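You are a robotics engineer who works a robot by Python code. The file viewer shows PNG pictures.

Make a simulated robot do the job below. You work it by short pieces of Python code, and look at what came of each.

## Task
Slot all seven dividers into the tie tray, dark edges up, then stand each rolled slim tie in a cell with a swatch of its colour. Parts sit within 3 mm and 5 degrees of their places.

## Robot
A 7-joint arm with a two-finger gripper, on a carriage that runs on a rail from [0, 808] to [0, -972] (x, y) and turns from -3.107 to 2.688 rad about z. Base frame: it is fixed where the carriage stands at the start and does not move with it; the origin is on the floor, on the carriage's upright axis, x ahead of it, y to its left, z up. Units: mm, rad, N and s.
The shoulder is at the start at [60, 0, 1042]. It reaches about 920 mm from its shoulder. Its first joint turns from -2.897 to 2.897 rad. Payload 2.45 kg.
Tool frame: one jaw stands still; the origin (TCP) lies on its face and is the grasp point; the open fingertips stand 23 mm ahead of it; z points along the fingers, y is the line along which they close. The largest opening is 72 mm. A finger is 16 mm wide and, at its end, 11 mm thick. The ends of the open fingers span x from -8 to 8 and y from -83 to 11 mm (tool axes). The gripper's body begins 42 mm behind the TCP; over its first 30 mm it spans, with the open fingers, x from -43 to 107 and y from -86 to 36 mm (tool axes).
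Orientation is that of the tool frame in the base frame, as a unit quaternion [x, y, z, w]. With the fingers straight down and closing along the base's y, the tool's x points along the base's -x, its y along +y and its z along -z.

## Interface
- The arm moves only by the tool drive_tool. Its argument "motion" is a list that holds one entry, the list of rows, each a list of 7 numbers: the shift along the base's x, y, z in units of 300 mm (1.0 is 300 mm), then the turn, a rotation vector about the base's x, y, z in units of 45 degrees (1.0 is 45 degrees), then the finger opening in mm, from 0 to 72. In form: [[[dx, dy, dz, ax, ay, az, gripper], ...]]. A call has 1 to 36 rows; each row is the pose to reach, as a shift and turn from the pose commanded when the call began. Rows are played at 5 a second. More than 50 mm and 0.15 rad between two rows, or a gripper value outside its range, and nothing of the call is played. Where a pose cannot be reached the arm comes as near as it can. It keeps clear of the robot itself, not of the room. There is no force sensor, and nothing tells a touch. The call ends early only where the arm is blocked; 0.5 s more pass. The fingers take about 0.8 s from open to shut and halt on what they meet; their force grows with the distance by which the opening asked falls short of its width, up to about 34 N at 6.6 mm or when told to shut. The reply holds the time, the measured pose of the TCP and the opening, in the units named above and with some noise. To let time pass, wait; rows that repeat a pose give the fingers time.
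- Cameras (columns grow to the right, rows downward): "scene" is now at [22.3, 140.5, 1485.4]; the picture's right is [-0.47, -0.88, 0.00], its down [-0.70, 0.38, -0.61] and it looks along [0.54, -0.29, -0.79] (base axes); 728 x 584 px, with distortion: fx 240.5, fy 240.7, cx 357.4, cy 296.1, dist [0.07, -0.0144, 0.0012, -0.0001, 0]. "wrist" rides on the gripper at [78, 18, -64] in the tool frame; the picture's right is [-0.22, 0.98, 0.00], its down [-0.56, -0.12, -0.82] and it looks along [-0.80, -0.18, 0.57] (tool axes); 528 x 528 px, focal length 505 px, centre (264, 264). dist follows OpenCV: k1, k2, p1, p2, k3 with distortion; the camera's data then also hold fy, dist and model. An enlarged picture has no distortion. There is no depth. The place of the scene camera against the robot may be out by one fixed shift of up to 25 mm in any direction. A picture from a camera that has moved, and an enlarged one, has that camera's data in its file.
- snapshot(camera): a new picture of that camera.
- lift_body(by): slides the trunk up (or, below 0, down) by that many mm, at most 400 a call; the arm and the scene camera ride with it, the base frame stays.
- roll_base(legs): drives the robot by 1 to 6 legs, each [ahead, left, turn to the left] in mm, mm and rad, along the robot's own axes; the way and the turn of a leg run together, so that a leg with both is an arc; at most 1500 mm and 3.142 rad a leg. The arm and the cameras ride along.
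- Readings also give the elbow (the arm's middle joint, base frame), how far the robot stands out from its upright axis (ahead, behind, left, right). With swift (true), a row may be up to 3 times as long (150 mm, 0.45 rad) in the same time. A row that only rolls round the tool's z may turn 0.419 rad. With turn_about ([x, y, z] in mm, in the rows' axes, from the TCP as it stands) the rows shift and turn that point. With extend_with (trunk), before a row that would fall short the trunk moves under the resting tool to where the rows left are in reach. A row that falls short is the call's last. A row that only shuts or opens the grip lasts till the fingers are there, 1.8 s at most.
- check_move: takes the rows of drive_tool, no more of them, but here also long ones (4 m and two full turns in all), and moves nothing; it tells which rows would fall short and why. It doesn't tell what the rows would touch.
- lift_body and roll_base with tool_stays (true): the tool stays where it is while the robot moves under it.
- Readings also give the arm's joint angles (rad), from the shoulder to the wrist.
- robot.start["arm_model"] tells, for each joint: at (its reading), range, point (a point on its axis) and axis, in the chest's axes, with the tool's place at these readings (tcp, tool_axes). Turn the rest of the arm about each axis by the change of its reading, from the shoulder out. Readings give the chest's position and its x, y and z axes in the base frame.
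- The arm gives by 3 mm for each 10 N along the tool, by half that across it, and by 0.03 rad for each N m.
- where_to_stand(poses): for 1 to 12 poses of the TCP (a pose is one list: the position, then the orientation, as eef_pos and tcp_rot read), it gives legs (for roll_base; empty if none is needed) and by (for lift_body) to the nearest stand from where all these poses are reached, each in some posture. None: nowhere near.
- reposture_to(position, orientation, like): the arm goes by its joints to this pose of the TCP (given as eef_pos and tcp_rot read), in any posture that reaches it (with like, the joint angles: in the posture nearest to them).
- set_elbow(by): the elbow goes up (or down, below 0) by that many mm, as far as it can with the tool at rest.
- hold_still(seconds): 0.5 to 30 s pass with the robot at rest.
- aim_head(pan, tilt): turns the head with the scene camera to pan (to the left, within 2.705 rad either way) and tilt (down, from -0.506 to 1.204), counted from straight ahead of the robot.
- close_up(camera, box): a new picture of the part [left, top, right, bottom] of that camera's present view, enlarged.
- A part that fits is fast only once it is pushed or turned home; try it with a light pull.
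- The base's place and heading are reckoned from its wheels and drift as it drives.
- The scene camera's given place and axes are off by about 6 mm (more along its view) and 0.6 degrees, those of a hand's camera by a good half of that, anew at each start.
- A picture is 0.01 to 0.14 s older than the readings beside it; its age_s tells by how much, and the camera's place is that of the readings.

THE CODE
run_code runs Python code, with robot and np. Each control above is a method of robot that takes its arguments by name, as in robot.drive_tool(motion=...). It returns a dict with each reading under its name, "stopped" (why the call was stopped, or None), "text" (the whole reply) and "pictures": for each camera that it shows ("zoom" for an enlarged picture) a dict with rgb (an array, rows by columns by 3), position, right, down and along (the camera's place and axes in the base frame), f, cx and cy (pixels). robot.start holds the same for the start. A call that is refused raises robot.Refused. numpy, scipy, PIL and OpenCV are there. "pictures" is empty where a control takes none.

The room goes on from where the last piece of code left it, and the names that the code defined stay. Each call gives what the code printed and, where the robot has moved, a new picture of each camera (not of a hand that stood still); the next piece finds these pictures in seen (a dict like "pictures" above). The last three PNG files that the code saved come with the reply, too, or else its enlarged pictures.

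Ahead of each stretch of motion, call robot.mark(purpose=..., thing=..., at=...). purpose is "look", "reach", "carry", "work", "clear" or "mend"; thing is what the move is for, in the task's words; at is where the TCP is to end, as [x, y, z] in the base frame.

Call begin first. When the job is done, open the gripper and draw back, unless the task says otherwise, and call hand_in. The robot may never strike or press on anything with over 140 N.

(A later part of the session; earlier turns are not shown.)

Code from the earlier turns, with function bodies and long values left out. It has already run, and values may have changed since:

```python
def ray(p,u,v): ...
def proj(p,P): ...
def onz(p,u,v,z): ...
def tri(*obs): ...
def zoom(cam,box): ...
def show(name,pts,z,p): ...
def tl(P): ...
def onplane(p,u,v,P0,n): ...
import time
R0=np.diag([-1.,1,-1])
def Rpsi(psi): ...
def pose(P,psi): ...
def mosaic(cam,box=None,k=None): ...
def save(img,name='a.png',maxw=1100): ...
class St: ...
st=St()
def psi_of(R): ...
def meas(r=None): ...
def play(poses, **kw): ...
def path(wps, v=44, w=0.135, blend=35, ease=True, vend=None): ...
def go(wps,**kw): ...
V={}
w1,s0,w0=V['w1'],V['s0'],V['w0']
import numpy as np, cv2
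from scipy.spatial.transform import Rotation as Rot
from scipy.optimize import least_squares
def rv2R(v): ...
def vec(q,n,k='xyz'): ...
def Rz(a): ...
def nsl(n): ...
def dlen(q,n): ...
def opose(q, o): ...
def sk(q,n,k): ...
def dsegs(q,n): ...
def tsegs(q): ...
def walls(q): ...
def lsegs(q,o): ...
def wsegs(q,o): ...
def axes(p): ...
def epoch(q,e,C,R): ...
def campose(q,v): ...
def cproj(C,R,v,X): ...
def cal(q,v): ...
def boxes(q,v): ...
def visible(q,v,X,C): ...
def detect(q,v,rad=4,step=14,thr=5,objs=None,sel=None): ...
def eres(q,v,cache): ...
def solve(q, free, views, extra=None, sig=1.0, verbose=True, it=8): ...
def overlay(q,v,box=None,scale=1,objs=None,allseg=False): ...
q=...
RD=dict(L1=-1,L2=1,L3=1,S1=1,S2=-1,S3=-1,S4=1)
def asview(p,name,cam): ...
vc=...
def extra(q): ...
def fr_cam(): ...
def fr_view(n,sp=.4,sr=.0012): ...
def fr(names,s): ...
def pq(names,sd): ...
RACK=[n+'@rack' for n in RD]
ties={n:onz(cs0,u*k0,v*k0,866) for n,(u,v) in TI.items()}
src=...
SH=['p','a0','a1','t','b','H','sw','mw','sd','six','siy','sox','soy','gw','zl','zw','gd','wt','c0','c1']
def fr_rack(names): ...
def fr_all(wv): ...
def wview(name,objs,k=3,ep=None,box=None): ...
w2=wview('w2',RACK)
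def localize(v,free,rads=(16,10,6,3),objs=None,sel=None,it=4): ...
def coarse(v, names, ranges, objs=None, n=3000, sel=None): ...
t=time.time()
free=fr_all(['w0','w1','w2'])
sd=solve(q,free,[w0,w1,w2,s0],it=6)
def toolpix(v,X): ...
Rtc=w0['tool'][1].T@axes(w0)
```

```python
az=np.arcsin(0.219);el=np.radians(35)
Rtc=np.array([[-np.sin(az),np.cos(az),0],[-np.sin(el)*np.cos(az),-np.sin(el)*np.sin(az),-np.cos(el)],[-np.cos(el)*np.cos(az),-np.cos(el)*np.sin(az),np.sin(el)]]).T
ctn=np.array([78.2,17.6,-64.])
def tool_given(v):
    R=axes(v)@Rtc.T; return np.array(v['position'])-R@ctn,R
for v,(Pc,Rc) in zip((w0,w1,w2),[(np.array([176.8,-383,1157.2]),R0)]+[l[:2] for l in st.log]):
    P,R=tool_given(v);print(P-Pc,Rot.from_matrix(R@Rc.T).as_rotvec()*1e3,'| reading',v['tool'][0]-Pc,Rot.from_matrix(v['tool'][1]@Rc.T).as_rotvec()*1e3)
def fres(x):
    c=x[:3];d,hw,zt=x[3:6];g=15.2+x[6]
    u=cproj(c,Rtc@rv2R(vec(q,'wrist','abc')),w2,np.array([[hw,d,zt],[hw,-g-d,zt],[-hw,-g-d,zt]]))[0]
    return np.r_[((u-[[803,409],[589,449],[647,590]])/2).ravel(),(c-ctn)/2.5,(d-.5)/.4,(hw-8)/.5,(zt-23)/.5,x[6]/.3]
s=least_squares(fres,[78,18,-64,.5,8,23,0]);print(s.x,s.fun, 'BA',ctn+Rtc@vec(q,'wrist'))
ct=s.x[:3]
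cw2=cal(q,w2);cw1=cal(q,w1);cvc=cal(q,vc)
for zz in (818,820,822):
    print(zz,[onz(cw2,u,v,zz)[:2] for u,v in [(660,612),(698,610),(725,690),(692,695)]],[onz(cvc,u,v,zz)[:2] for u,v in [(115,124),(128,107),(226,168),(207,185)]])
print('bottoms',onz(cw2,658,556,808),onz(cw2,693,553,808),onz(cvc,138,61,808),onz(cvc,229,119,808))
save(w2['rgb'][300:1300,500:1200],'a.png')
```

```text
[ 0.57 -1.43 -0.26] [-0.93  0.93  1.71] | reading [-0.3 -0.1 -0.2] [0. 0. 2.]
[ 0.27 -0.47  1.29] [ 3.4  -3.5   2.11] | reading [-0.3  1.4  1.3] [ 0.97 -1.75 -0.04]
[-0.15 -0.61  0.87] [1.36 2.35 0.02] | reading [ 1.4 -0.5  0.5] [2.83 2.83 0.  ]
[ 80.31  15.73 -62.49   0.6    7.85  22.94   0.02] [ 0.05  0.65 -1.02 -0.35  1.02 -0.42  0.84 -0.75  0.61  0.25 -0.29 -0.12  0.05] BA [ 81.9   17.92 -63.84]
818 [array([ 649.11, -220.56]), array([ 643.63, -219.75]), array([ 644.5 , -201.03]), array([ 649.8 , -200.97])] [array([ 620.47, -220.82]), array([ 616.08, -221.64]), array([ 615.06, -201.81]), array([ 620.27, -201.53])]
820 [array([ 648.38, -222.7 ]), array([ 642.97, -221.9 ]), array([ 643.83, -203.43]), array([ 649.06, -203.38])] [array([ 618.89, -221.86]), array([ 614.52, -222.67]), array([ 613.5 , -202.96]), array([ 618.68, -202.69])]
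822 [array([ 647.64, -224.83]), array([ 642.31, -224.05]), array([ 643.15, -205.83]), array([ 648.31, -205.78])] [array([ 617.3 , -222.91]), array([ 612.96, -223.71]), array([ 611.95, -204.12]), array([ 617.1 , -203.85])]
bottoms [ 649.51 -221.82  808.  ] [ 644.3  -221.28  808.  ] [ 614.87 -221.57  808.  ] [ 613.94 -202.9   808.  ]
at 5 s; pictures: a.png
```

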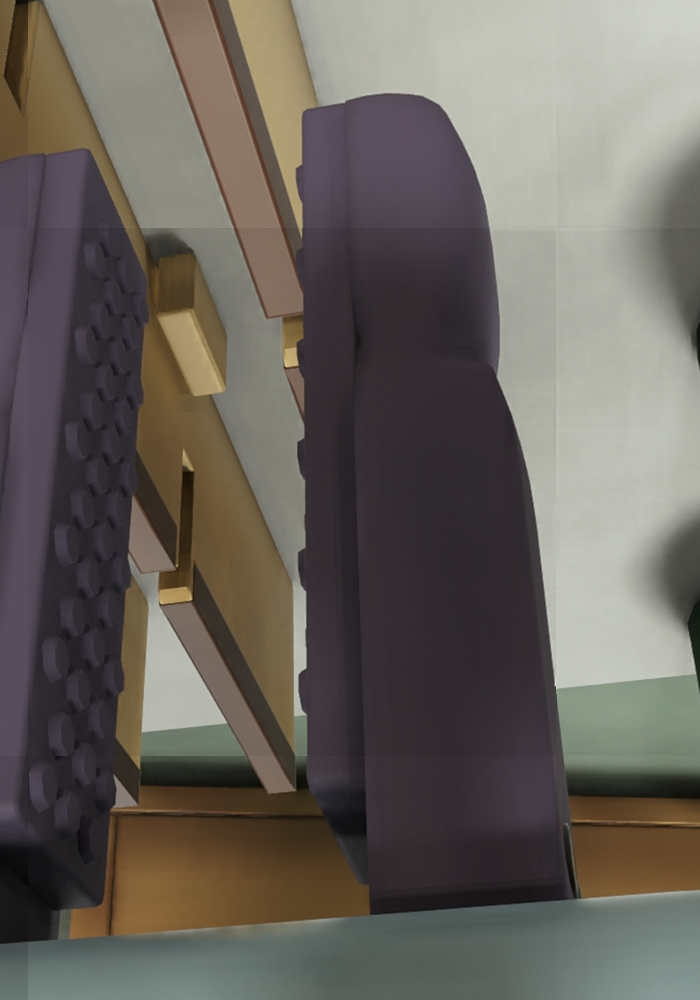

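```python
def blend(v,Pc,Rc,wc=0.8):
    if 'given' not in v: v['given']=tool_given(v)
    Pg,Rg=v['given'];Pm,Rm,g=v['tool'];w=np.array([1,1,wc])/(2+wc)
    P=w@np.array([Pg,Pm,Pc]);R=Rot.from_matrix([Rg,Rm,Rc]).mean(w).as_matrix()
    v['tb']=(P,R);v['cmd']=(Pc.copy(),Rc.copy());Rc_=R@Rtc;v.update(position=P+R@ctn,right=Rc_[:,0],down=Rc_[:,1],along=Rc_[:,2]);v.pop('_R',None)
for v,(Pc,Rc) in zip((w0,w1,w2),[(np.array([176.8,-383,1157.2]),R0)]+[l[:2] for l in st.log]): blend(v,Pc,Rc)
def handeye(q): return ctn+Rtc@vec(q,'wrist'),Rtc@rv2R(vec(q,'wrist','abc'))
def toolpose(q,v):
    C,R=campose(q,v);c,Rt=handeye(q);Rw=R@Rt.T;return C-Rw@c,Rw
q.update(nub=.5,fhw=8,fzt=23)
def fextra(q):
    g=15.2;d,hw,zt=q['nub'],q['fhw'],q['fzt']
    u=cproj(*handeye(q),w2,np.array([[hw,d,zt],[hw,-g-d,zt],[-hw,-g-d,zt]]))[0]
    return ((u-[[803,409],[589,449],[647,590]])/4).ravel()
def fr_view(n,sp=.5,sr=.0013):
    f={n+'.'+c:(0,sp) for c in 'xyz'};f.update({n+'.'+c:(0,sr) for c in 'abc'});return f
FING=dict(nub=(.5,.4),fhw=(8,.5),fzt=(23,.5))
free=fr_all(['w0','w1','w2']);free.update(FING)
sd=solve(q,free,[w0,w1,w2,s0],extra=fextra,it=20)
pq(free,sd);print(handeye(q)[0],fextra(q))
P,R=toolpose(q,w2);print(P-st.P,Rot.from_matrix(R@st.R.T).as_rotvec()*1e3)
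def wview(name,objs,k=3,ep=None,box=None):
    v=mosaic('wrist',box=box,k=k); v['name']=name; v['objs']=list(objs); v['tool']=(*meas(),st.last['gripper_width']); v['ep']=ep or st.ep
    v['ties']=list(ties.values()); blend(v,st.P,st.R); V[name]=v; return v
```

```text
w0 463 med 0.07 | w1 681 med 0.16 | w2 192 med 0.22 | s0 1089 med 0.08 | extra rms 0.51
wrist.x=-2.09(0.32), scene.x=0.69(1.20), wrist.y=-1.91(0.51), scene.y=0.40(0.81), wrist.z=-2.94(1.17), scene.z=-13.19(1.70), wrist.a=-0.0012(0.0009), scene.a=0.0066(0.0005), wrist.b=0.0028(0.0016), scene.b=-0.0024(0.0012), wrist.c=0.0011(0.0012), scene.c=-0.0007(0.0013), w0.x=0.16(0.44), w0.y=0.18(0.47), w0.z=0.26(0.42), w0.a=0.0010(0.0009), w0.b=-0.0007(0.0009), w0.c=0.0002(0.0009), w1.x=-0.13(0.33), w1.y=0.00(0.36), w1.z=-0.24(0.37), w1.a=-0.0003(0.0009), w1.b=-0.0000(0.0009), w1.c=0.0004(0.0008), w2.x=-0.03(0.44), w2.y=-0.18(0.41), w2.z=-0.03(0.39), w2.a=-0.0003(0.0010), w2.b=-0.0005(0.0011), w2.c=-0.0003(0.0008), p=72.94(0.13), a0=49.90(0.17), a1=73.84(0.17), t=5.11(0.03), b=6.91(0.03), H=43.81(0.15), sw=5.89(0.07), mw=8.95(0.08), sd=22.49(0.12), six=30.08(0.13), siy=37.86(0.17), sox=36.35(0.13), soy=44.38(0.16), gw=5.82(0.15), zl=43.84(0.11), zw=42.72(0.23), gd=4.81(1.42), wt=8.74(1.42), c0=46.48(0.15), c1=70.48(0.20), zr=850.71(0.97), T.x=633.92(0.90), T.y=198.60(1.07), T.z=808.94(0.99), T.yaw=-0.2894(0.0017), L1@rack.x=625.10(0.61), L1@rack.y=-296.37(0.75), L1@rack.yaw=-1.5703(0.0016), L1@rack.a=0.0030(0.0021), L2@rack.x=655.12(0.63), L2@rack.y=-296.38(0.78), L2@rack.yaw=1.5711(0.0016), L2@rack.a=-0.0028(0.0022), L3@rack.x=685.11(0.66), L3@rack.y=-296.35(0.82), L3@rack.yaw=1.5711(0.0017), L3@rack.a=-0.0018(0.0029), S1@rack.x=715.06(0.70), S1@rack.y=-296.34(0.86), S1@rack.yaw=1.5711(0.0018), S1@rack.a=0.0024(0.0048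), S2@rack.x=745.05(0.73), S2@rack.y=-296.28(0.91), S2@rack.yaw=-1.5700(0.0019), S2@rack.a=0.0008(0.0059), S3@rack.x=775.07(0.77), S3@rack.y=-296.22(0.96), S3@rack.yaw=-1.5701(0.0020), S3@rack.a=-0.0017(0.0087), S4@rack.x=805.03(0.81), S4@rack.y=-296.24(1.01), S4@rack.yaw=1.5719(0.0021), S4@rack.a=0.0012(0.0092), sx=-0.19(0.12), sy=-0.22(0.13), nub=0.68(0.23), fhw=8.02(0.25), fzt=23.02(0.49)
[ 82.08  16.33 -64.13] [-0.81  0.52 -0.68 -0.15  0.31 -0.21]
[ 0.47 -0.61  0.44] [ 1.18  1.39 -0.27]
at 5 s; pictures: none, as the robot has not moved
```

```python
off=P-st.P
G=np.array([622.4,-296.4,847.7])-off
robot.mark(purpose='reach',thing='first long divider',at=G.tolist())
rows=path([(G+[-2.5,0,32],Rpsi(90),11.5),(G+[-2,0,4],Rpsi(90),11.5),(G,Rpsi(90),11.5)],v=18,blend=6)
r=play(rows+[(G,Rpsi(90),0)])
w3=wview('w3',RACK)
save(overlay(q,w3,scale=0.6),'a.png',1200)
```

```text
t=6.8 tcp [ 622.  -296.2  848.2] err [ 0.07 -0.41  0.94] rot mrad [0. 0. 0.] grip 4.8 q [0.599, 1.044, 0.216, 1.267, -0.515, 1.002, -2.161] stopped None
at 7 s; pictures: scene, wrist, a.png
```

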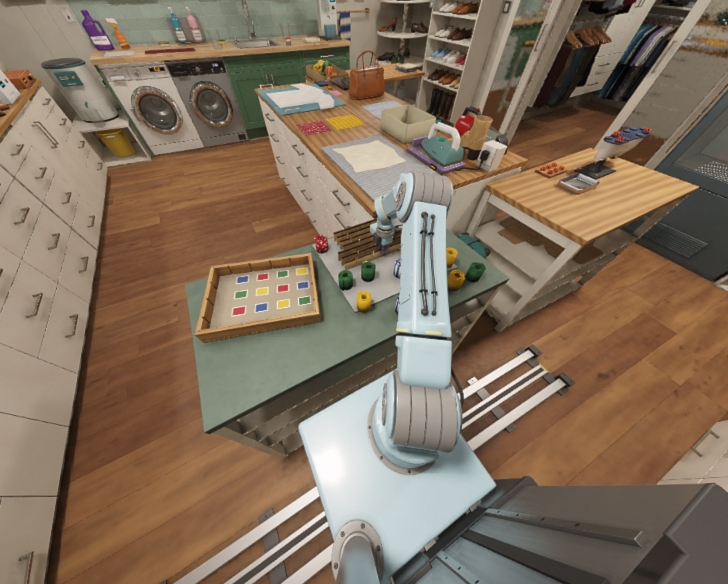

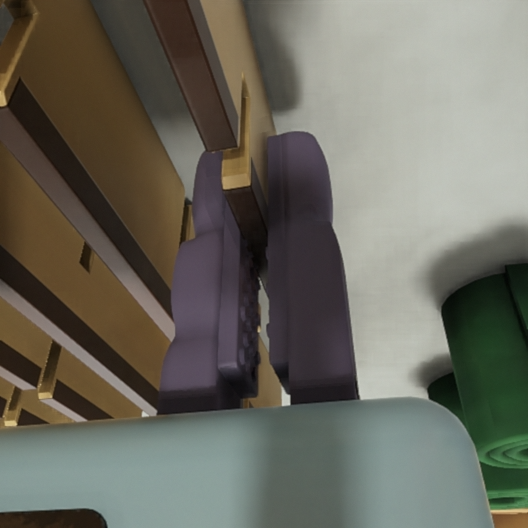

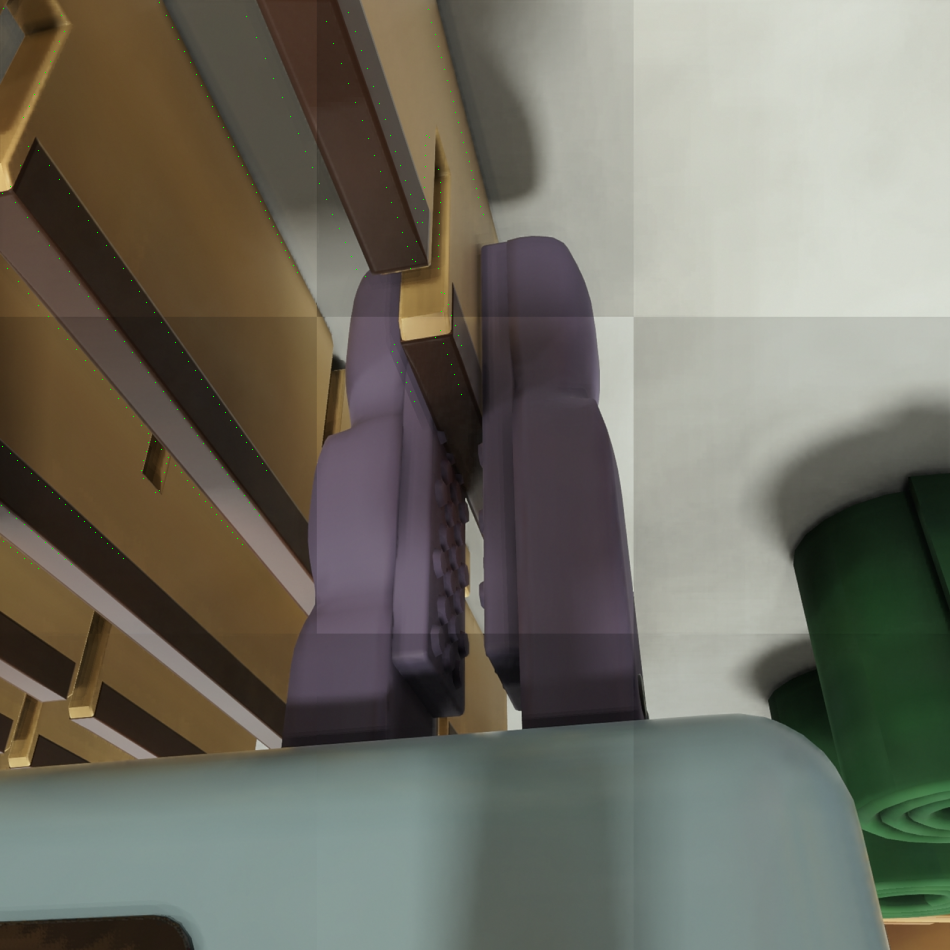

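```python
src=src.replace("""    R=Rz(q[o+'.yaw'])@rv2R""","""    if '@h:' in o:
        b,vn=o.split(':');Pt,Rt=toolpose(q,V[vn]);Rt=Rt*[1,-1,-1]
        return Pt+Rt@vec(q,b),Rt@Rz(q[b+'.yaw'])@rv2R([q.get(b+'.a',0.),q.get(b+'.b',0.),0])
    R=Rz(q[o+'.yaw'])@rv2R""")
src=src.replace("[10,17,26]),(P,R,[-10,-g-17,-45],[10,-g+2,26])","[9,17,24.5]),(P,R,[-9,-g-17,-45],[9,-g+.3,24.5])").replace("(P,R,[-10,-2,-45]","(P,R,[-9,-.3,-45]").replace("P,R,g=v['tool']; P,R=epoch(q,v.get('ep','e0'),P,R)","g=v['tool'][2]; P,R=toolpose(q,V[v.get('wv',v['name'])])")
open('vis.py','w').write(src); exec(src)
def set_hand(n,v,sgn):
    Pt,Rt=toolpose(q,v);Rt=Rt*[1,-1,-1];P,R=opose(q,n+'@rack');d=Rt.T@(P-Pt)
    q.update({n+'@h.x':d[0],n+'@h.y':2.45,n+'@h.z':d[2],n+'@h.yaw':0 if sgn>0 else np.pi,n+'@h.a':0,n+'@h.b':0})
def fr_hand(n):
    b=n+'@h';return {b+'.x':(q[b+'.x'],1.5),b+'.y':(q[b+'.y'],.6),b+'.z':(q[b+'.z'],1.),b+'.yaw':(round(q[b+'.yaw']/np.pi)*np.pi,.004),b+'.a':(0,.008),b+'.b':(0,.004)}
rest=[o for o in RACK if o!='L1@rack']
coarse(w3,['w3.x','w3.y','w3.z'],[2,2,2],objs=rest)
localize(w3,fr_view('w3'),rads=(6,4,3),objs=rest)
set_hand('L1',w3,1);w3['objs']=rest+['L1@h:w3']
coarse(w3,['L1@h.x','L1@h.y'],[2,1.5],objs=['L1@h:w3'])
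f=fr_view('w3');f.update(fr_hand('L1'));sd=localize(w3,f,rads=(8,5,3));pq(f,sd)
save(overlay(q,w3,[0,0,1000,1000],scale=.9),'a.png',1200)
```

```text
coarse 3.67 -> 1.14 [ 0.21 -0.18  0.33]
w3 39 med 0.37 in1px 0.82
coarse 3.02 -> 0.95 [ 0.08 -0.22]
w3 116 med 0.31 in1px 0.78
w3.x=0.24(0.13), w3.y=-0.11(0.09), w3.z=0.22(0.14), w3.a=0.0004(0.0010), w3.b=-0.0006(0.0009), w3.c=-0.0002(0.0006), L1@h.x=0.94(0.18), L1@h.y=1.93(0.07), L1@h.z=3.64(0.21), L1@h.yaw=0.0017(0.0011), L1@h.a=0.0061(0.0014), L1@h.b=0.0013(0.0031)
at 7 s; pictures: a.png
```

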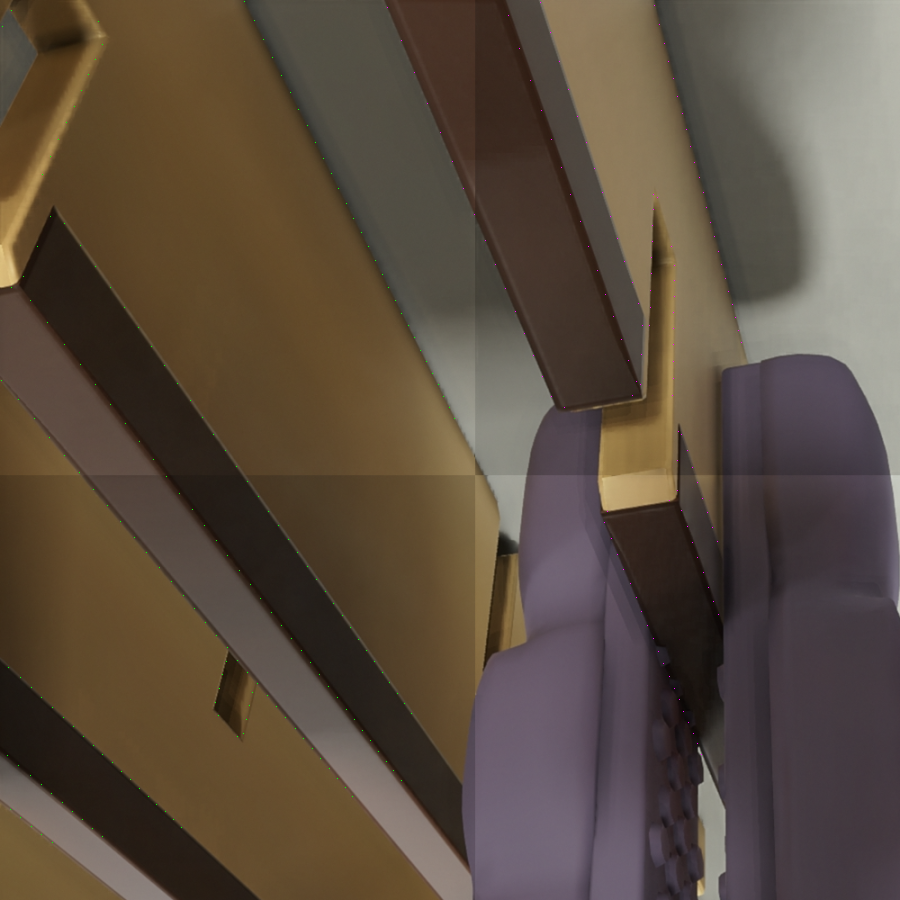

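```python
SLOT=dict(L1=0,L2=1,L3=-1,S1=1.5,S3=-.5,S2=.5,S4=-1.5)
def seat(n):
    L=dlen(q,n)/2;p=q['p']
    if n[0]=='L': return np.array([SLOT[n]*p,1.5*p+q['a0']-L,0]),-np.pi/2
    return np.array([-p-q['a0']+L,SLOT[n]*p,0]),0.
def tool_for(n,h,dxy=(0,0),dyaw=0):
    # true tool pose that puts held divider n at its seat, h mm above the floor
    s,yaw=seat(n);PT,RT=opose(q,'T');Pd=PT+RT@(s+[dxy[0],dxy[1],q['H']+h]);Rd=RT@Rz(yaw+dyaw)
    b=n+'@h';Rh=Rz(q[b+'.yaw'])@rv2R([q[b+'.a'],q[b+'.b'],0]);Ru=Rd@Rh.T
    return Pd-Ru@vec(q,b),Ru*[1,-1,-1]
q['L1@h.a']=0.002;q['L1@h.b']=0
Ph,Rh=tool_for('L1',q['zl']+10);print(Ph,psi_of(Rh))
robot.mark(purpose='carry',thing='first long divider',at=tool_for('L1',0)[0].tolist())
P0=st.P.copy()
rows=path([(P0+[0,0,85],st.R,0),(Ph+[0,-30,28],Rh,0),(Ph,Rh,0)],blend=40)
print(len(rows),[r[0].round(1).tolist() for r in rows[:6]])
r=play(rows)
w4=wview('w4',['T','L1@h:w4'])
save(overlay(q,w4,scale=0.6),'a.png',1200)
```

```text
[628.92 188.59 902.96] 73.31703092737379
15 [[621.9, -295.8, 864.9], [621.9, -295.4, 899.7], [622.2, -279.1, 927.2], [622.8, -240.1, 932.1], [623.5, -196.1, 932.0], [624.1, -152.1, 931.8]]
t=10.3 tcp [628.2 190.5 902.6] err [-0.72  1.91 -0.36] rot mrad [ 0.6 -3.5  4.6] grip 4.8 q [-0.227, 0.874, 0.161, 1.442, -0.426, 0.977, -1.101] stopped None
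at 10 s; pictures: scene, wrist, a.png
```

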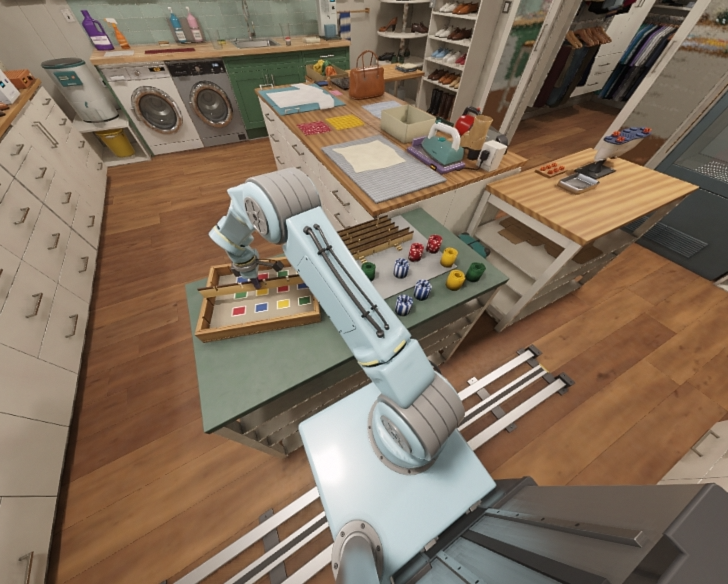

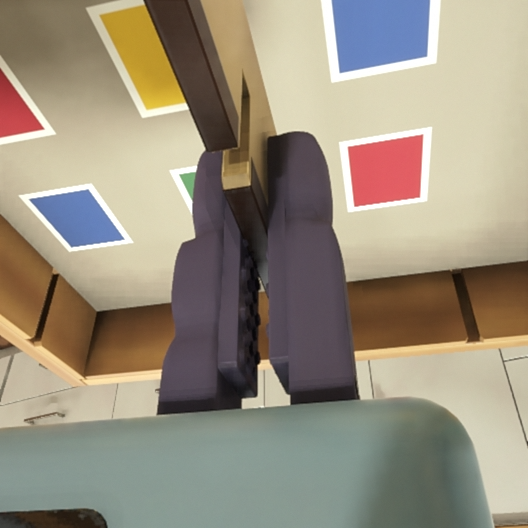

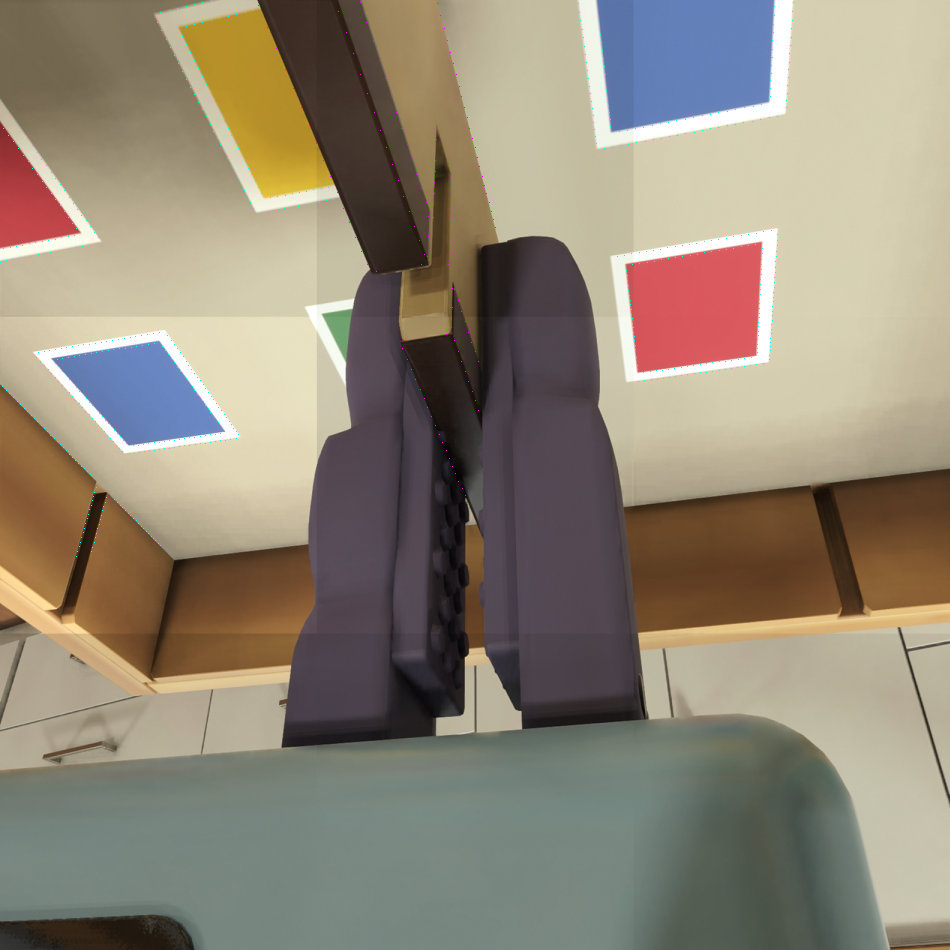

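```python
src=src.replace("""(P,R,[-46,-90,-400],[48 if v['cam']=='wrist' else 112,40,-41.5])]""","""]
        if v['cam']!='wrist': B+=[(P,R,[-50,-90,-400],[115,45,-41.5])]""")
src=src.replace("""    ok=np.ones(len(X),bool)
""","""    ok=np.ones(len(X),bool)
    if v['cam']=='wrist':
        c=(X-C)@campose(q,v)[1]; ok&=(264+505.3*c[:,1]/c[:,2])<(423-0.076*(264+505.3*c[:,0]/c[:,2]))
    for A,B,rad in v.get('caps',[]):
        for P in np.linspace(A,B,14):
            d=X-C;d/=np.linalg.norm(d,axis=1)[:,None];ok&=np.linalg.norm(np.cross(P-C,d),axis=1)>rad
""")
open('vis.py','w').write(src); exec(src)
def sview(name,objs,wv,box):
    v=mosaic('scene',box);v.update(name=name,objs=list(objs),ep=st.ep,ties=list(ties.values()))
    if wv:
        v['tool']=V[wv]['tool'];v['wv']=wv
    P,R=meas();el=np.array(st.last['elbow']);sh=np.array(st.last['chest position'])+np.array(st.last['chest axes'][0])*60;wr=P-R[:,2]*182
    v['caps']=[(sh,el,72),(el,wr,65),(wr,wr+R[:,2]*60,50)];V[name]=v;return v
s4=sview('s4',['T','L1@h:w4'],'w4',[188,240,328,350])
localize(w4,fr_view('w4',.7,.002),rads=(8,5,3),objs=['T'])
localize(s4,fr_view('s4',.3,.0005),rads=(4,2.5),objs=['T'])
print(vec(q,'s4'),vec(q,'s4','abc')*1e3)
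def report(n,vn):
    P,R=opose(q,n+'@h:'+vn);PT,RT=opose(q,'T');s,yaw=seat(n);L=dlen(q,n)/2
    e=[RT.T@(P+R@[x,0,-q['H']]-PT)-(s+Rz(yaw)@[x,0,0]) for x in (-L,L)]
    print(n,'bottom ends off seat (tray axes): A',e[0],'B',e[1],'rot mrad',Rot.from_matrix(RT.T@R@Rz(-yaw)).as_rotvec()*1e3)
report('L1','w4')
w3['objs']=rest+['L1@h:w3']
w3['det']=detect(q,w3,rad=3);w4['det']=detect(q,w4,rad=3);s4['det']=detect(q,s4,rad=2.5)
free=fr_all(['w0','w1','w2','w3','w4']);free.update(FING);free.update(fr_view('s4',.3,.0005));free.update(fr_hand('L1'))
for k in ('gd','wt'): free.pop(k)
sd=solve(q,free,[w0,w1,w2,w3,w4,s0,s4],extra=fextra,it=10)
pq([k for k in free if '@rack' not in k and k[:2] not in ('w0','w1','w2','w3')],sd);report('L1','w4')
save(overlay(q,s4,scale=1.3),'a.png',1300)
```

```text
w4 372 med 0.23 in1px 0.93
s4 148 med 0.12 in1px 1.00
[-0.03 -0.04  0.03] [-0.14  0.03  0.03]
L1 bottom ends off seat (tray axes): A [-1.02  0.59 53.68] B [ 0.63  0.59 53.7 ] rot mrad [-0.06 -2.39  4.8 ]
w0 463 med 0.07 | w1 681 med 0.18 | w2 192 med 0.21 | w3 206 med 0.48 | w4 566 med 0.22 | s0 1089 med 0.08 | s4 278 med 0.11 | extra rms 0.47
wrist.x=-2.08(0.23), scene.x=1.20(0.88), wrist.y=-1.79(0.41), scene.y=0.23(0.62), wrist.z=-3.18(0.70), scene.z=-13.31(0.94), wrist.a=-0.0008(0.0007), scene.a=0.0065(0.0005), wrist.b=0.0026(0.0009), scene.b=-0.0027(0.0008), wrist.c=0.0013(0.0008), scene.c=-0.0005(0.0007), w4.x=0.07(0.42), w4.y=0.13(0.43), w4.z=0.23(0.28), w4.a=-0.0006(0.0007), w4.b=0.0001(0.0007), w4.c=0.0006(0.0007), p=72.90(0.07), a0=49.95(0.14), a1=73.84(0.13), t=5.13(0.02), b=6.90(0.02), H=43.80(0.11), sw=6.00(0.04), mw=8.99(0.05), sd=22.45(0.09), six=30.11(0.04), siy=38.04(0.05), sox=36.37(0.04), soy=44.48(0.06), gw=5.90(0.06), zl=43.69(0.06), zw=42.62(0.14), c0=46.42(0.07), c1=70.71(0.10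), zr=850.79(0.66), T.x=633.88(0.48), T.y=198.61(0.59), T.z=809.05(0.68), T.yaw=-0.2898(0.0009), sx=-0.16(0.04), sy=-0.51(0.07), nub=0.70(0.22), fhw=8.02(0.25), fzt=22.99(0.46), s4.x=-0.10(0.25), s4.y=-0.08(0.25), s4.z=0.10(0.26), s4.a=-0.0000(0.0003), s4.b=0.0000(0.0003), s4.c=-0.0001(0.0003), L1@h.x=0.77(0.50), L1@h.y=2.00(0.24), L1@h.z=3.49(0.62), L1@h.yaw=0.0012(0.0012), L1@h.a=0.0036(0.0013), L1@h.b=0.0000(0.0015)
L1 bottom ends off seat (tray axes): A [-0.75  0.72 53.34] B [ 0.76  0.72 53.22] rot mrad [ 0.36 -4.02  4.42]
at 10 s; pictures: a.png
```

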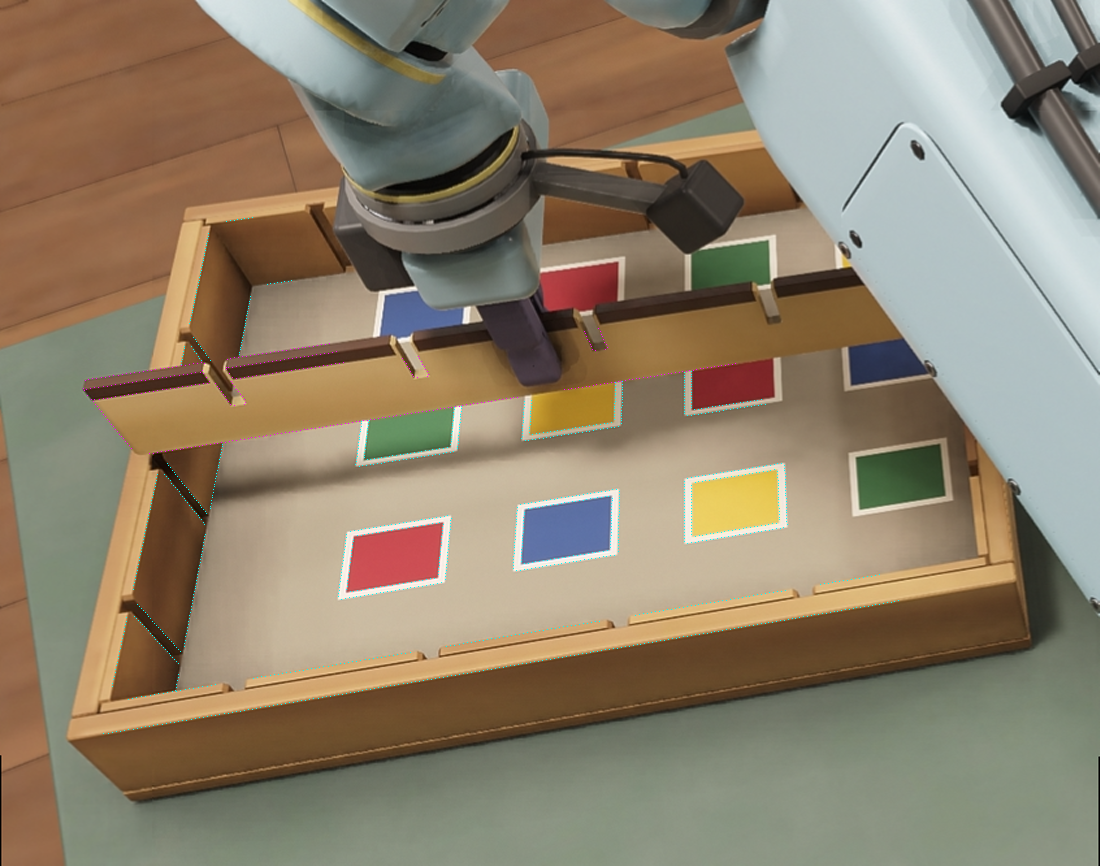

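```python
def cmd_for(Pt,Rt,v,kp=1.,kr=.6):
    P,R=toolpose(q,v);Pc,Rc=v['cmd'];e=Rot.from_matrix(R@Rc.T).as_rotvec()
    return Pt-kp*(P-Pc),Rot.from_rotvec(-kr*e).as_matrix()@Rt
P,R=toolpose(q,w4);print(P-st.P,Rot.from_matrix(R@st.R.T).as_rotvec()*1e3)
A=cmd_for(*tool_for('L1',q['zl']+4,(0,-.2)),w4,kp=.8);B=cmd_for(*tool_for('L1',q['zl']-6,(0,-.2)),w4,kp=.8)
r=go([(*A,0),(*B,0)],v=5,blend=2)
w5=wview('w5',['T','L1@h:w5'])
localize(w5,fr_view('w5',.7,.002),rads=(8,5,3),objs=['T'])
f=fr_hand('L1');localize(w5,f,rads=(5,3),objs=['L1@h:w5']);pq(f,{k:0 for k in f})
report('L1','w5');P,R=toolpose(q,w5);print(P-st.P,Rot.from_matrix(R@st.R.T).as_rotvec()*1e3)
zz=zoom('scene',[190,275,240,315])
```

```text
[-0.12  0.6  -0.32] [-0.39 -2.44  4.56]
t=11.4 tcp [629.  188.  888.6] err [0.21 0.19 1.29] rot mrad [ 5.6  2.7 -0. ] grip 4.8 q [-0.22, 0.899, 0.162, 1.442, -0.417, 0.955, -1.094] stopped None
w5 392 med 0.22 in1px 0.97
w5 75 med 0.54 in1px 0.77
L1@h.x=1.78(0.00), L1@h.y=1.66(0.00), L1@h.z=4.54(0.00), L1@h.yaw=0.0027(0.0000), L1@h.a=0.0096(0.0000), L1@h.b=0.0001(0.0000)
L1 bottom ends off seat (tray axes): A [ 0.53 -1.78 40.65] B [ 0.13 -1.77 39.44] rot mrad [ 3.55 -1.66 -1.18]
[ 0.26 -0.36  1.06] [4.35 1.69 0.07]
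at 11 s; pictures: scene, wrist, 117_zoom.png, 118_zoom.png, 119_zoom.png
```

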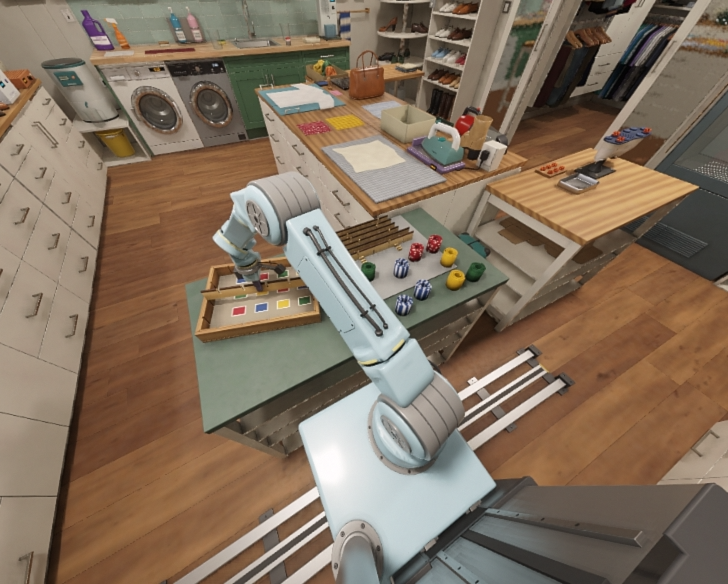

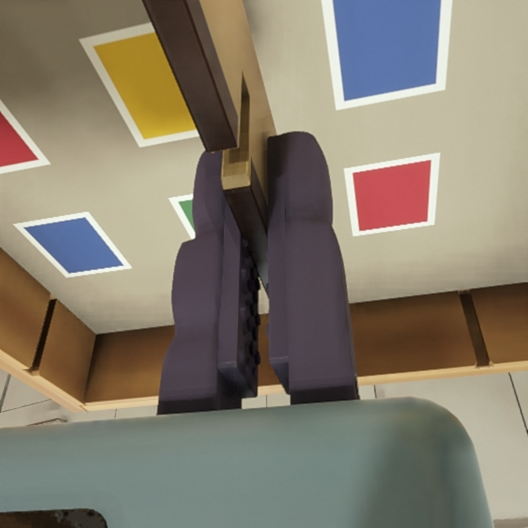

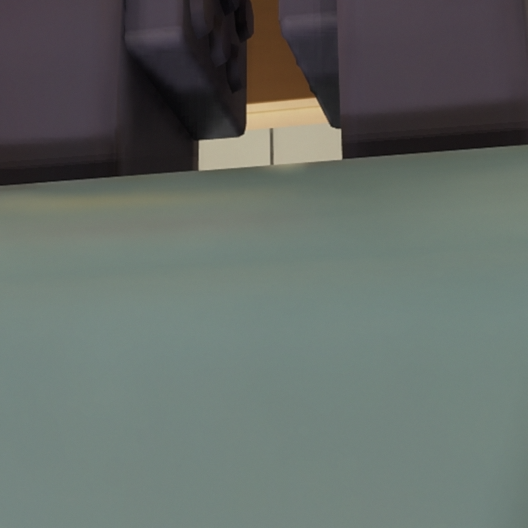

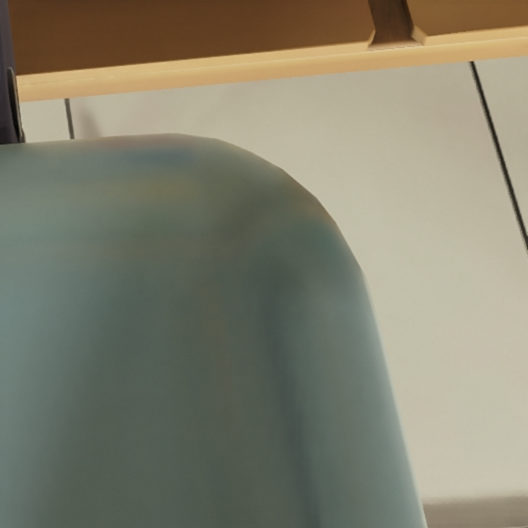

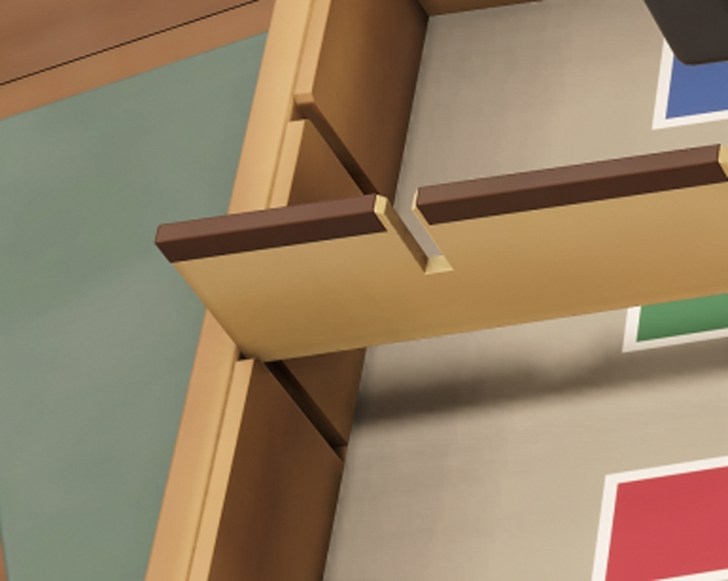

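```python
q.update({'L1@h.x':.77,'L1@h.y':2.0,'L1@h.z':3.49,'L1@h.yaw':.0012,'L1@h.a':.0036,'L1@h.b':0})
s5=sview('s5',['T','L1@h:w5'],'w5',[188,240,328,350])
def fr_hand2(n,sp=.4):
    b=n+'@h';return {b+'.x':(q[b+'.x'],sp),b+'.y':(q[b+'.y'],.2),b+'.z':(q[b+'.z'],sp),b+'.yaw':(q[b+'.yaw'],.002),b+'.a':(q[b+'.a'],.003),b+'.b':(q[b+'.b'],.01)}
def joint(views,f,rads=(4,3,2.5)):
    for rad in rads:
        for v in views: v['det']=detect(q,v,rad=rad+(1 if v['cam']=='wrist' else 0),step=18)
        sd=solve(q,f,views,it=5,verbose=(rad==rads[-1]))
    return sd
f=fr_hand2('L1');f.update(fr_view('w5',.7,.002));f.update(fr_view('s5',.2,.0003))
sd=joint([w5,s5],f);pq(f,sd);report('L1','w5')
save(overlay(q,s5,scale=1.3),'a.png',1300)
```

```text
w5 508 med 0.23 | s5 208 med 0.10 | 
L1@h.x=0.63(0.12), L1@h.y=2.03(0.05), L1@h.z=3.38(0.12), L1@h.yaw=0.0033(0.0009), L1@h.a=0.0034(0.0012), L1@h.b=-0.0006(0.0015), w5.x=-0.26(0.04), w5.y=-0.44(0.05), w5.z=0.22(0.05), w5.a=0.0002(0.0003), w5.b=0.0002(0.0002), w5.c=-0.0005(0.0002), s5.x=-0.02(0.17), s5.y=-0.07(0.16), s5.z=0.04(0.18), s5.a=-0.0001(0.0002), s5.b=-0.0000(0.0002), s5.c=-0.0001(0.0002)
L1 bottom ends off seat (tray axes): A [ 0.53 -0.64 39.38] B [ 0.33 -0.64 38.4 ] rot mrad [ 2.87  4.46 -0.59]
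at 11 s; pictures: a.png
```

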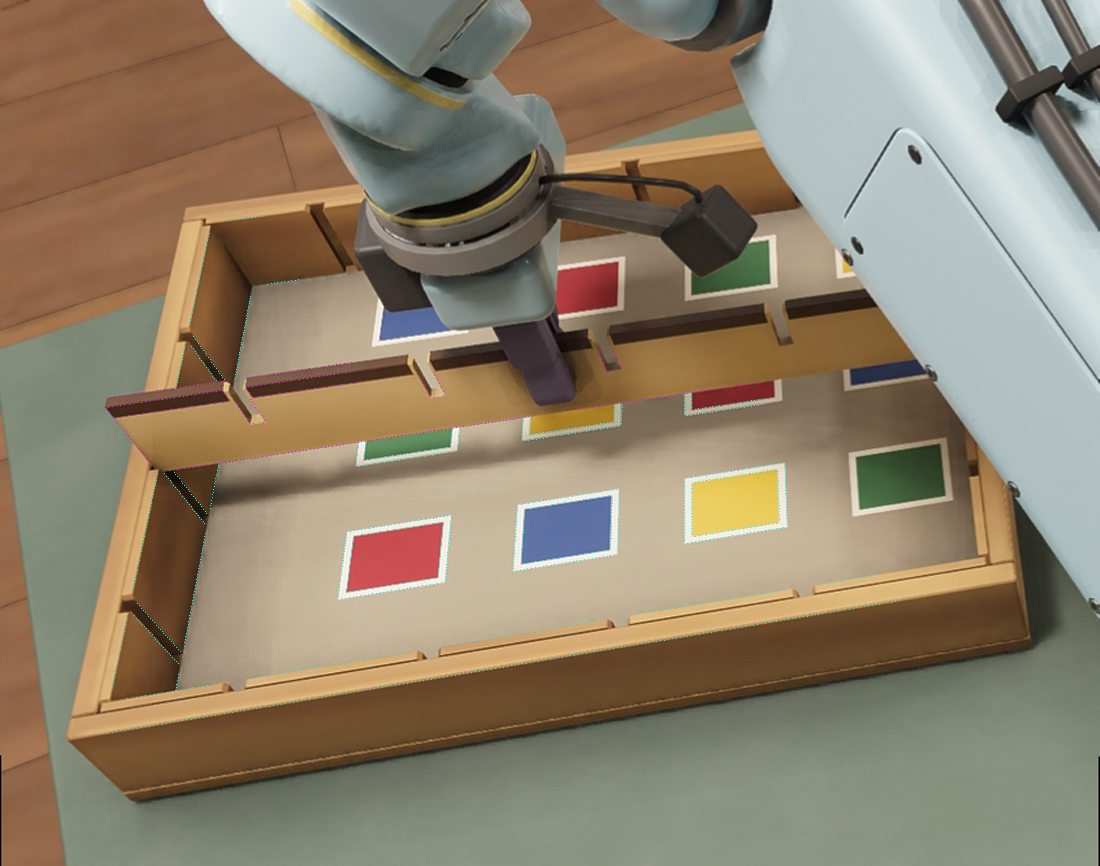

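```python
q['L1@h.b']=0
B=cmd_for(*tool_for('L1',-1.2,(0,0)),w5,kp=.9,kr=.7)
r=go([(*B,0)],v=9)
w6=wview('w6',['T','L1@h:w6'])
localize(w6,fr_view('w6',1,.003),rads=(10,6,3),objs=['T'])
s6=sview('s6',['T','L1@h:w6'],'w6',[188,240,328,350])
f=fr_hand2('L1');f.update(fr_view('w6',1,.003));f.update(fr_view('s6',.2,.0003))
sd=joint([w6,s6],f);pq(f,sd);report('L1','w6')
save(overlay(q,s6,scale=1.2),'a.png',1300)
```

```text
t=13.0 tcp [628.5 188.6 850. ] err [ 0.05 -0.07  2.68] rot mrad [-0.7 -1.7 -0.6] grip 4.8 q [-0.23, 0.96, 0.152, 1.45, -0.412, 0.866, -1.051] stopped None
w6 373 med 0.46 in1px 0.79
w6 466 med 0.41 | s6 179 med 0.09 | 
L1@h.x=0.56(0.13), L1@h.y=2.01(0.05), L1@h.z=3.35(0.13), L1@h.yaw=0.0029(0.0010), L1@h.a=0.0035(0.0013), L1@h.b=0.0006(0.0018), w6.x=-0.00(0.04), w6.y=-1.03(0.04), w6.z=0.83(0.05), w6.a=0.0028(0.0003), w6.b=-0.0009(0.0002), w6.c=0.0010(0.0002), s6.x=0.00(0.17), s6.y=-0.07(0.16), s6.z=0.05(0.18), s6.a=-0.0001(0.0002), s6.b=-0.0001(0.0002), s6.c=-0.0001(0.0002)
L1 bottom ends off seat (tray axes): A [ 0.14 -0.58  0.82] B [ 0.52 -0.58  0.04] rot mrad [ 2.28 -4.23  1.11]
at 13 s; pictures: scene, wrist, a.png
```

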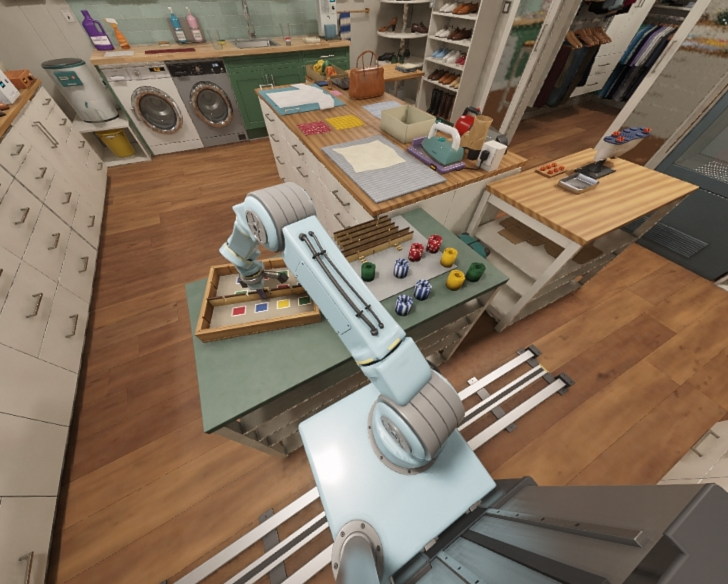

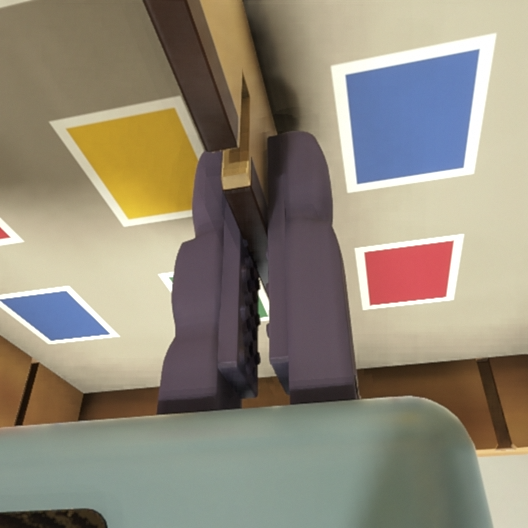

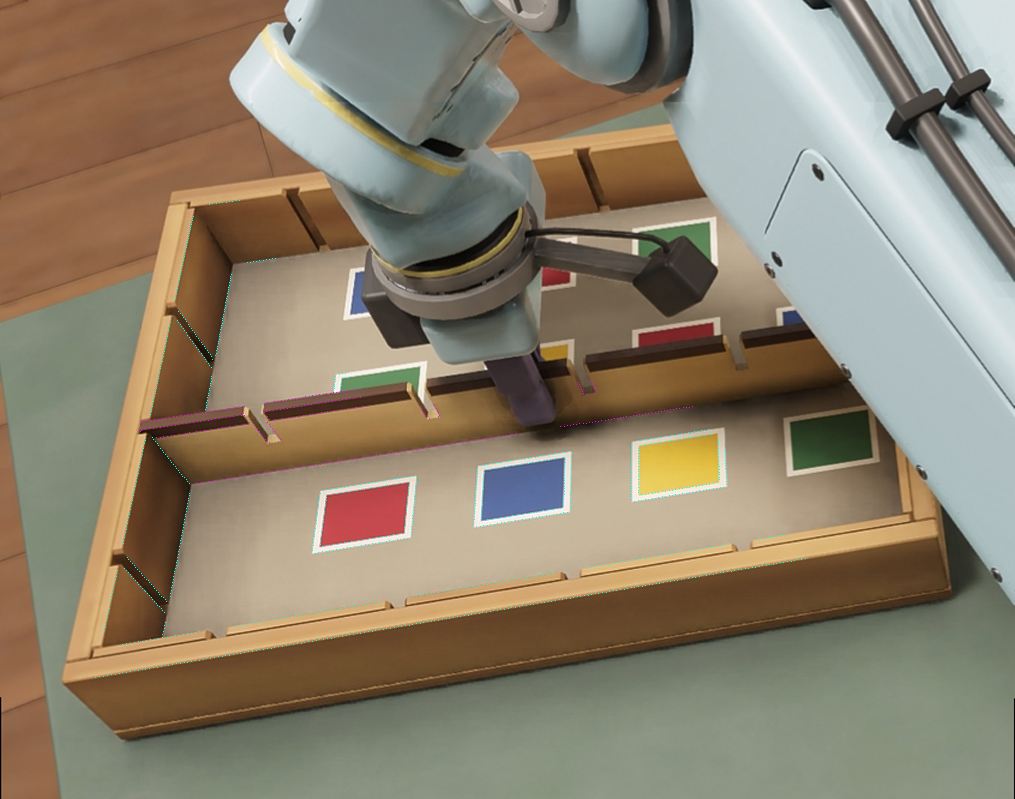

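```python
Ps=st.P.copy();Rs=st.R.copy()
robot.mark(purpose='work',thing='first long divider',at=(Ps+[0,0,5]).tolist())
r=play([(Ps+[0,0,-2],Rs,0),(Ps+[0,0,-3.5],Rs,0),(Ps+[0,0,-3.5],Rs,0),(Ps+[0,0,1],Rs,0),(Ps+[0,0,4.5],Rs,0)])
w7=wview('w7',['T','L1@h:w7'])
localize(w7,fr_view('w7',1.5,.003),rads=(14,8,3),objs=['T'])
f=fr_hand2('L1');f.update(fr_view('w7',1,.003))
sd=joint([w7],f);report('L1','w7');save(overlay(q,w7,scale=.5))
```

```text
t=14.4 tcp [629.3 187.9 852.8] err [ 0.85 -0.77  0.98] rot mrad [ 0.4 -3.3 -0.6] grip 4.8 q [-0.229, 0.955, 0.154, 1.45, -0.412, 0.873, -1.054] stopped None
w7 376 med 0.47 in1px 0.77
w7 472 med 0.41 | 
L1 bottom ends off seat (tray axes): A [ 0.16 -0.59  4.62] B [ 0.28 -0.58  2.86] rot mrad [ 5.14 -3.93  0.33]
at 14 s; pictures: scene, wrist, a.png
```

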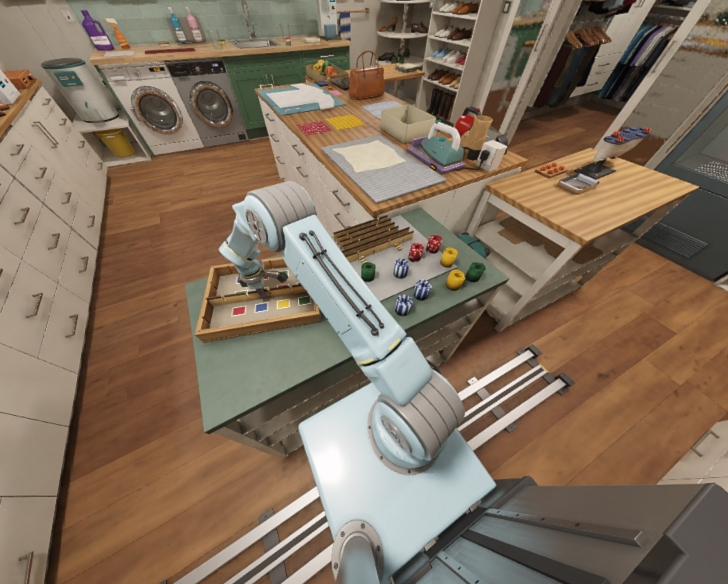

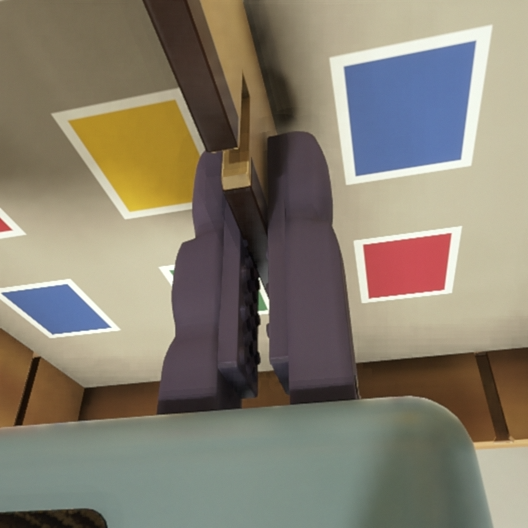

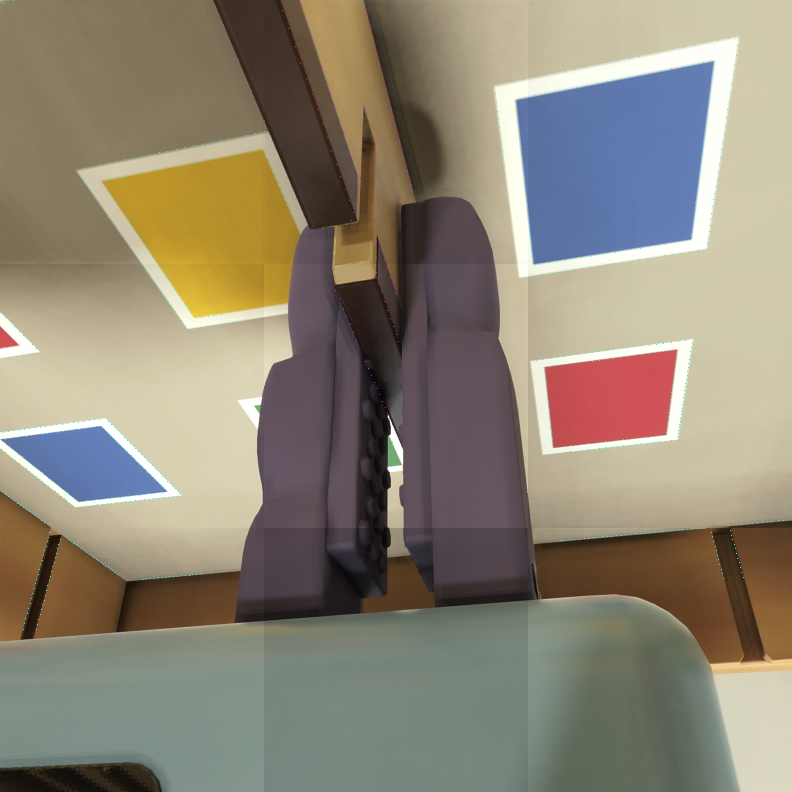

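```python
robot.mark(purpose='work',thing='first long divider',at=(Ps+[0,0,2]).tolist())
rows=path([(Ps+[0,0,46],Rs,0)],v=18)
P_,R_=st.P.copy(),st.R.copy()
rows+=[(Ps+[0,0,z],Rs,0) for z in (42,35,25,15,6,0,-4,-7,-9,-9)]
r=play(rows)
w8=wview('w8',['T','L1@h:w8']);q['w8.z']=3
coarse(w8,['w8.x','w8.y','w8.z'],[3,3,5],objs=['T'])
localize(w8,fr_view('w8',5,.01),rads=(14,8,3),objs=['T']);report('L1','w8')
r=play([(Ps+[0,0,z],Rs,0) for z in (-4,0,2.5)])
w9=wview('w9',['T','L1@h:w9'])
localize(w9,fr_view('w9',1.5,.003),rads=(14,8,3),objs=['T'])
f=fr_hand2('L1');f.update(fr_view('w9',1,.003))
sd=joint([w9],f);report('L1','w9');pq(fr_hand2('L1'),sd);save(overlay(q,w9,scale=.5))
```

```text
t=17.3 tcp [627.7 188.6 849.9] err [-0.75 -0.07 11.58] rot mrad [ 1.6 -4.9 -0.6] grip 5.2 q [-0.229, 0.962, 0.154, 1.449, -0.415, 0.864, -1.047] stopped None
coarse 2.69 -> 0.93 [ 0.04 -0.63  0.78]
w8 366 med 0.43 in1px 0.80
L1 bottom ends off seat (tray axes): A [-0.38 -0.84  1.53] B [-0.04 -0.84 -0.28] rot mrad [ 5.29 -6.56  0.99]
t=18.2 tcp [628.5 187.9 850.1] err [ 0.05 -0.77  0.28] rot mrad [ 2.  -2.1 -0.6] grip 4.9 q [-0.227, 0.956, 0.157, 1.454, -0.414, 0.866, -1.049] stopped None
w9 366 med 0.45 in1px 0.79
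w9 471 med 0.42 | 
L1 bottom ends off seat (tray axes): A [-0.59 -0.89  2.52] B [-0.01 -0.89  0.68] rot mrad [ 5.39 -4.31  1.7 ]
L1@h.x=0.91(0.16), L1@h.y=1.94(0.06), L1@h.z=3.81(0.20), L1@h.yaw=0.0031(0.0013), L1@h.a=0.0043(0.0013), L1@h.b=0.0019(0.0041)
at 18 s; pictures: scene, wrist, a.png
```

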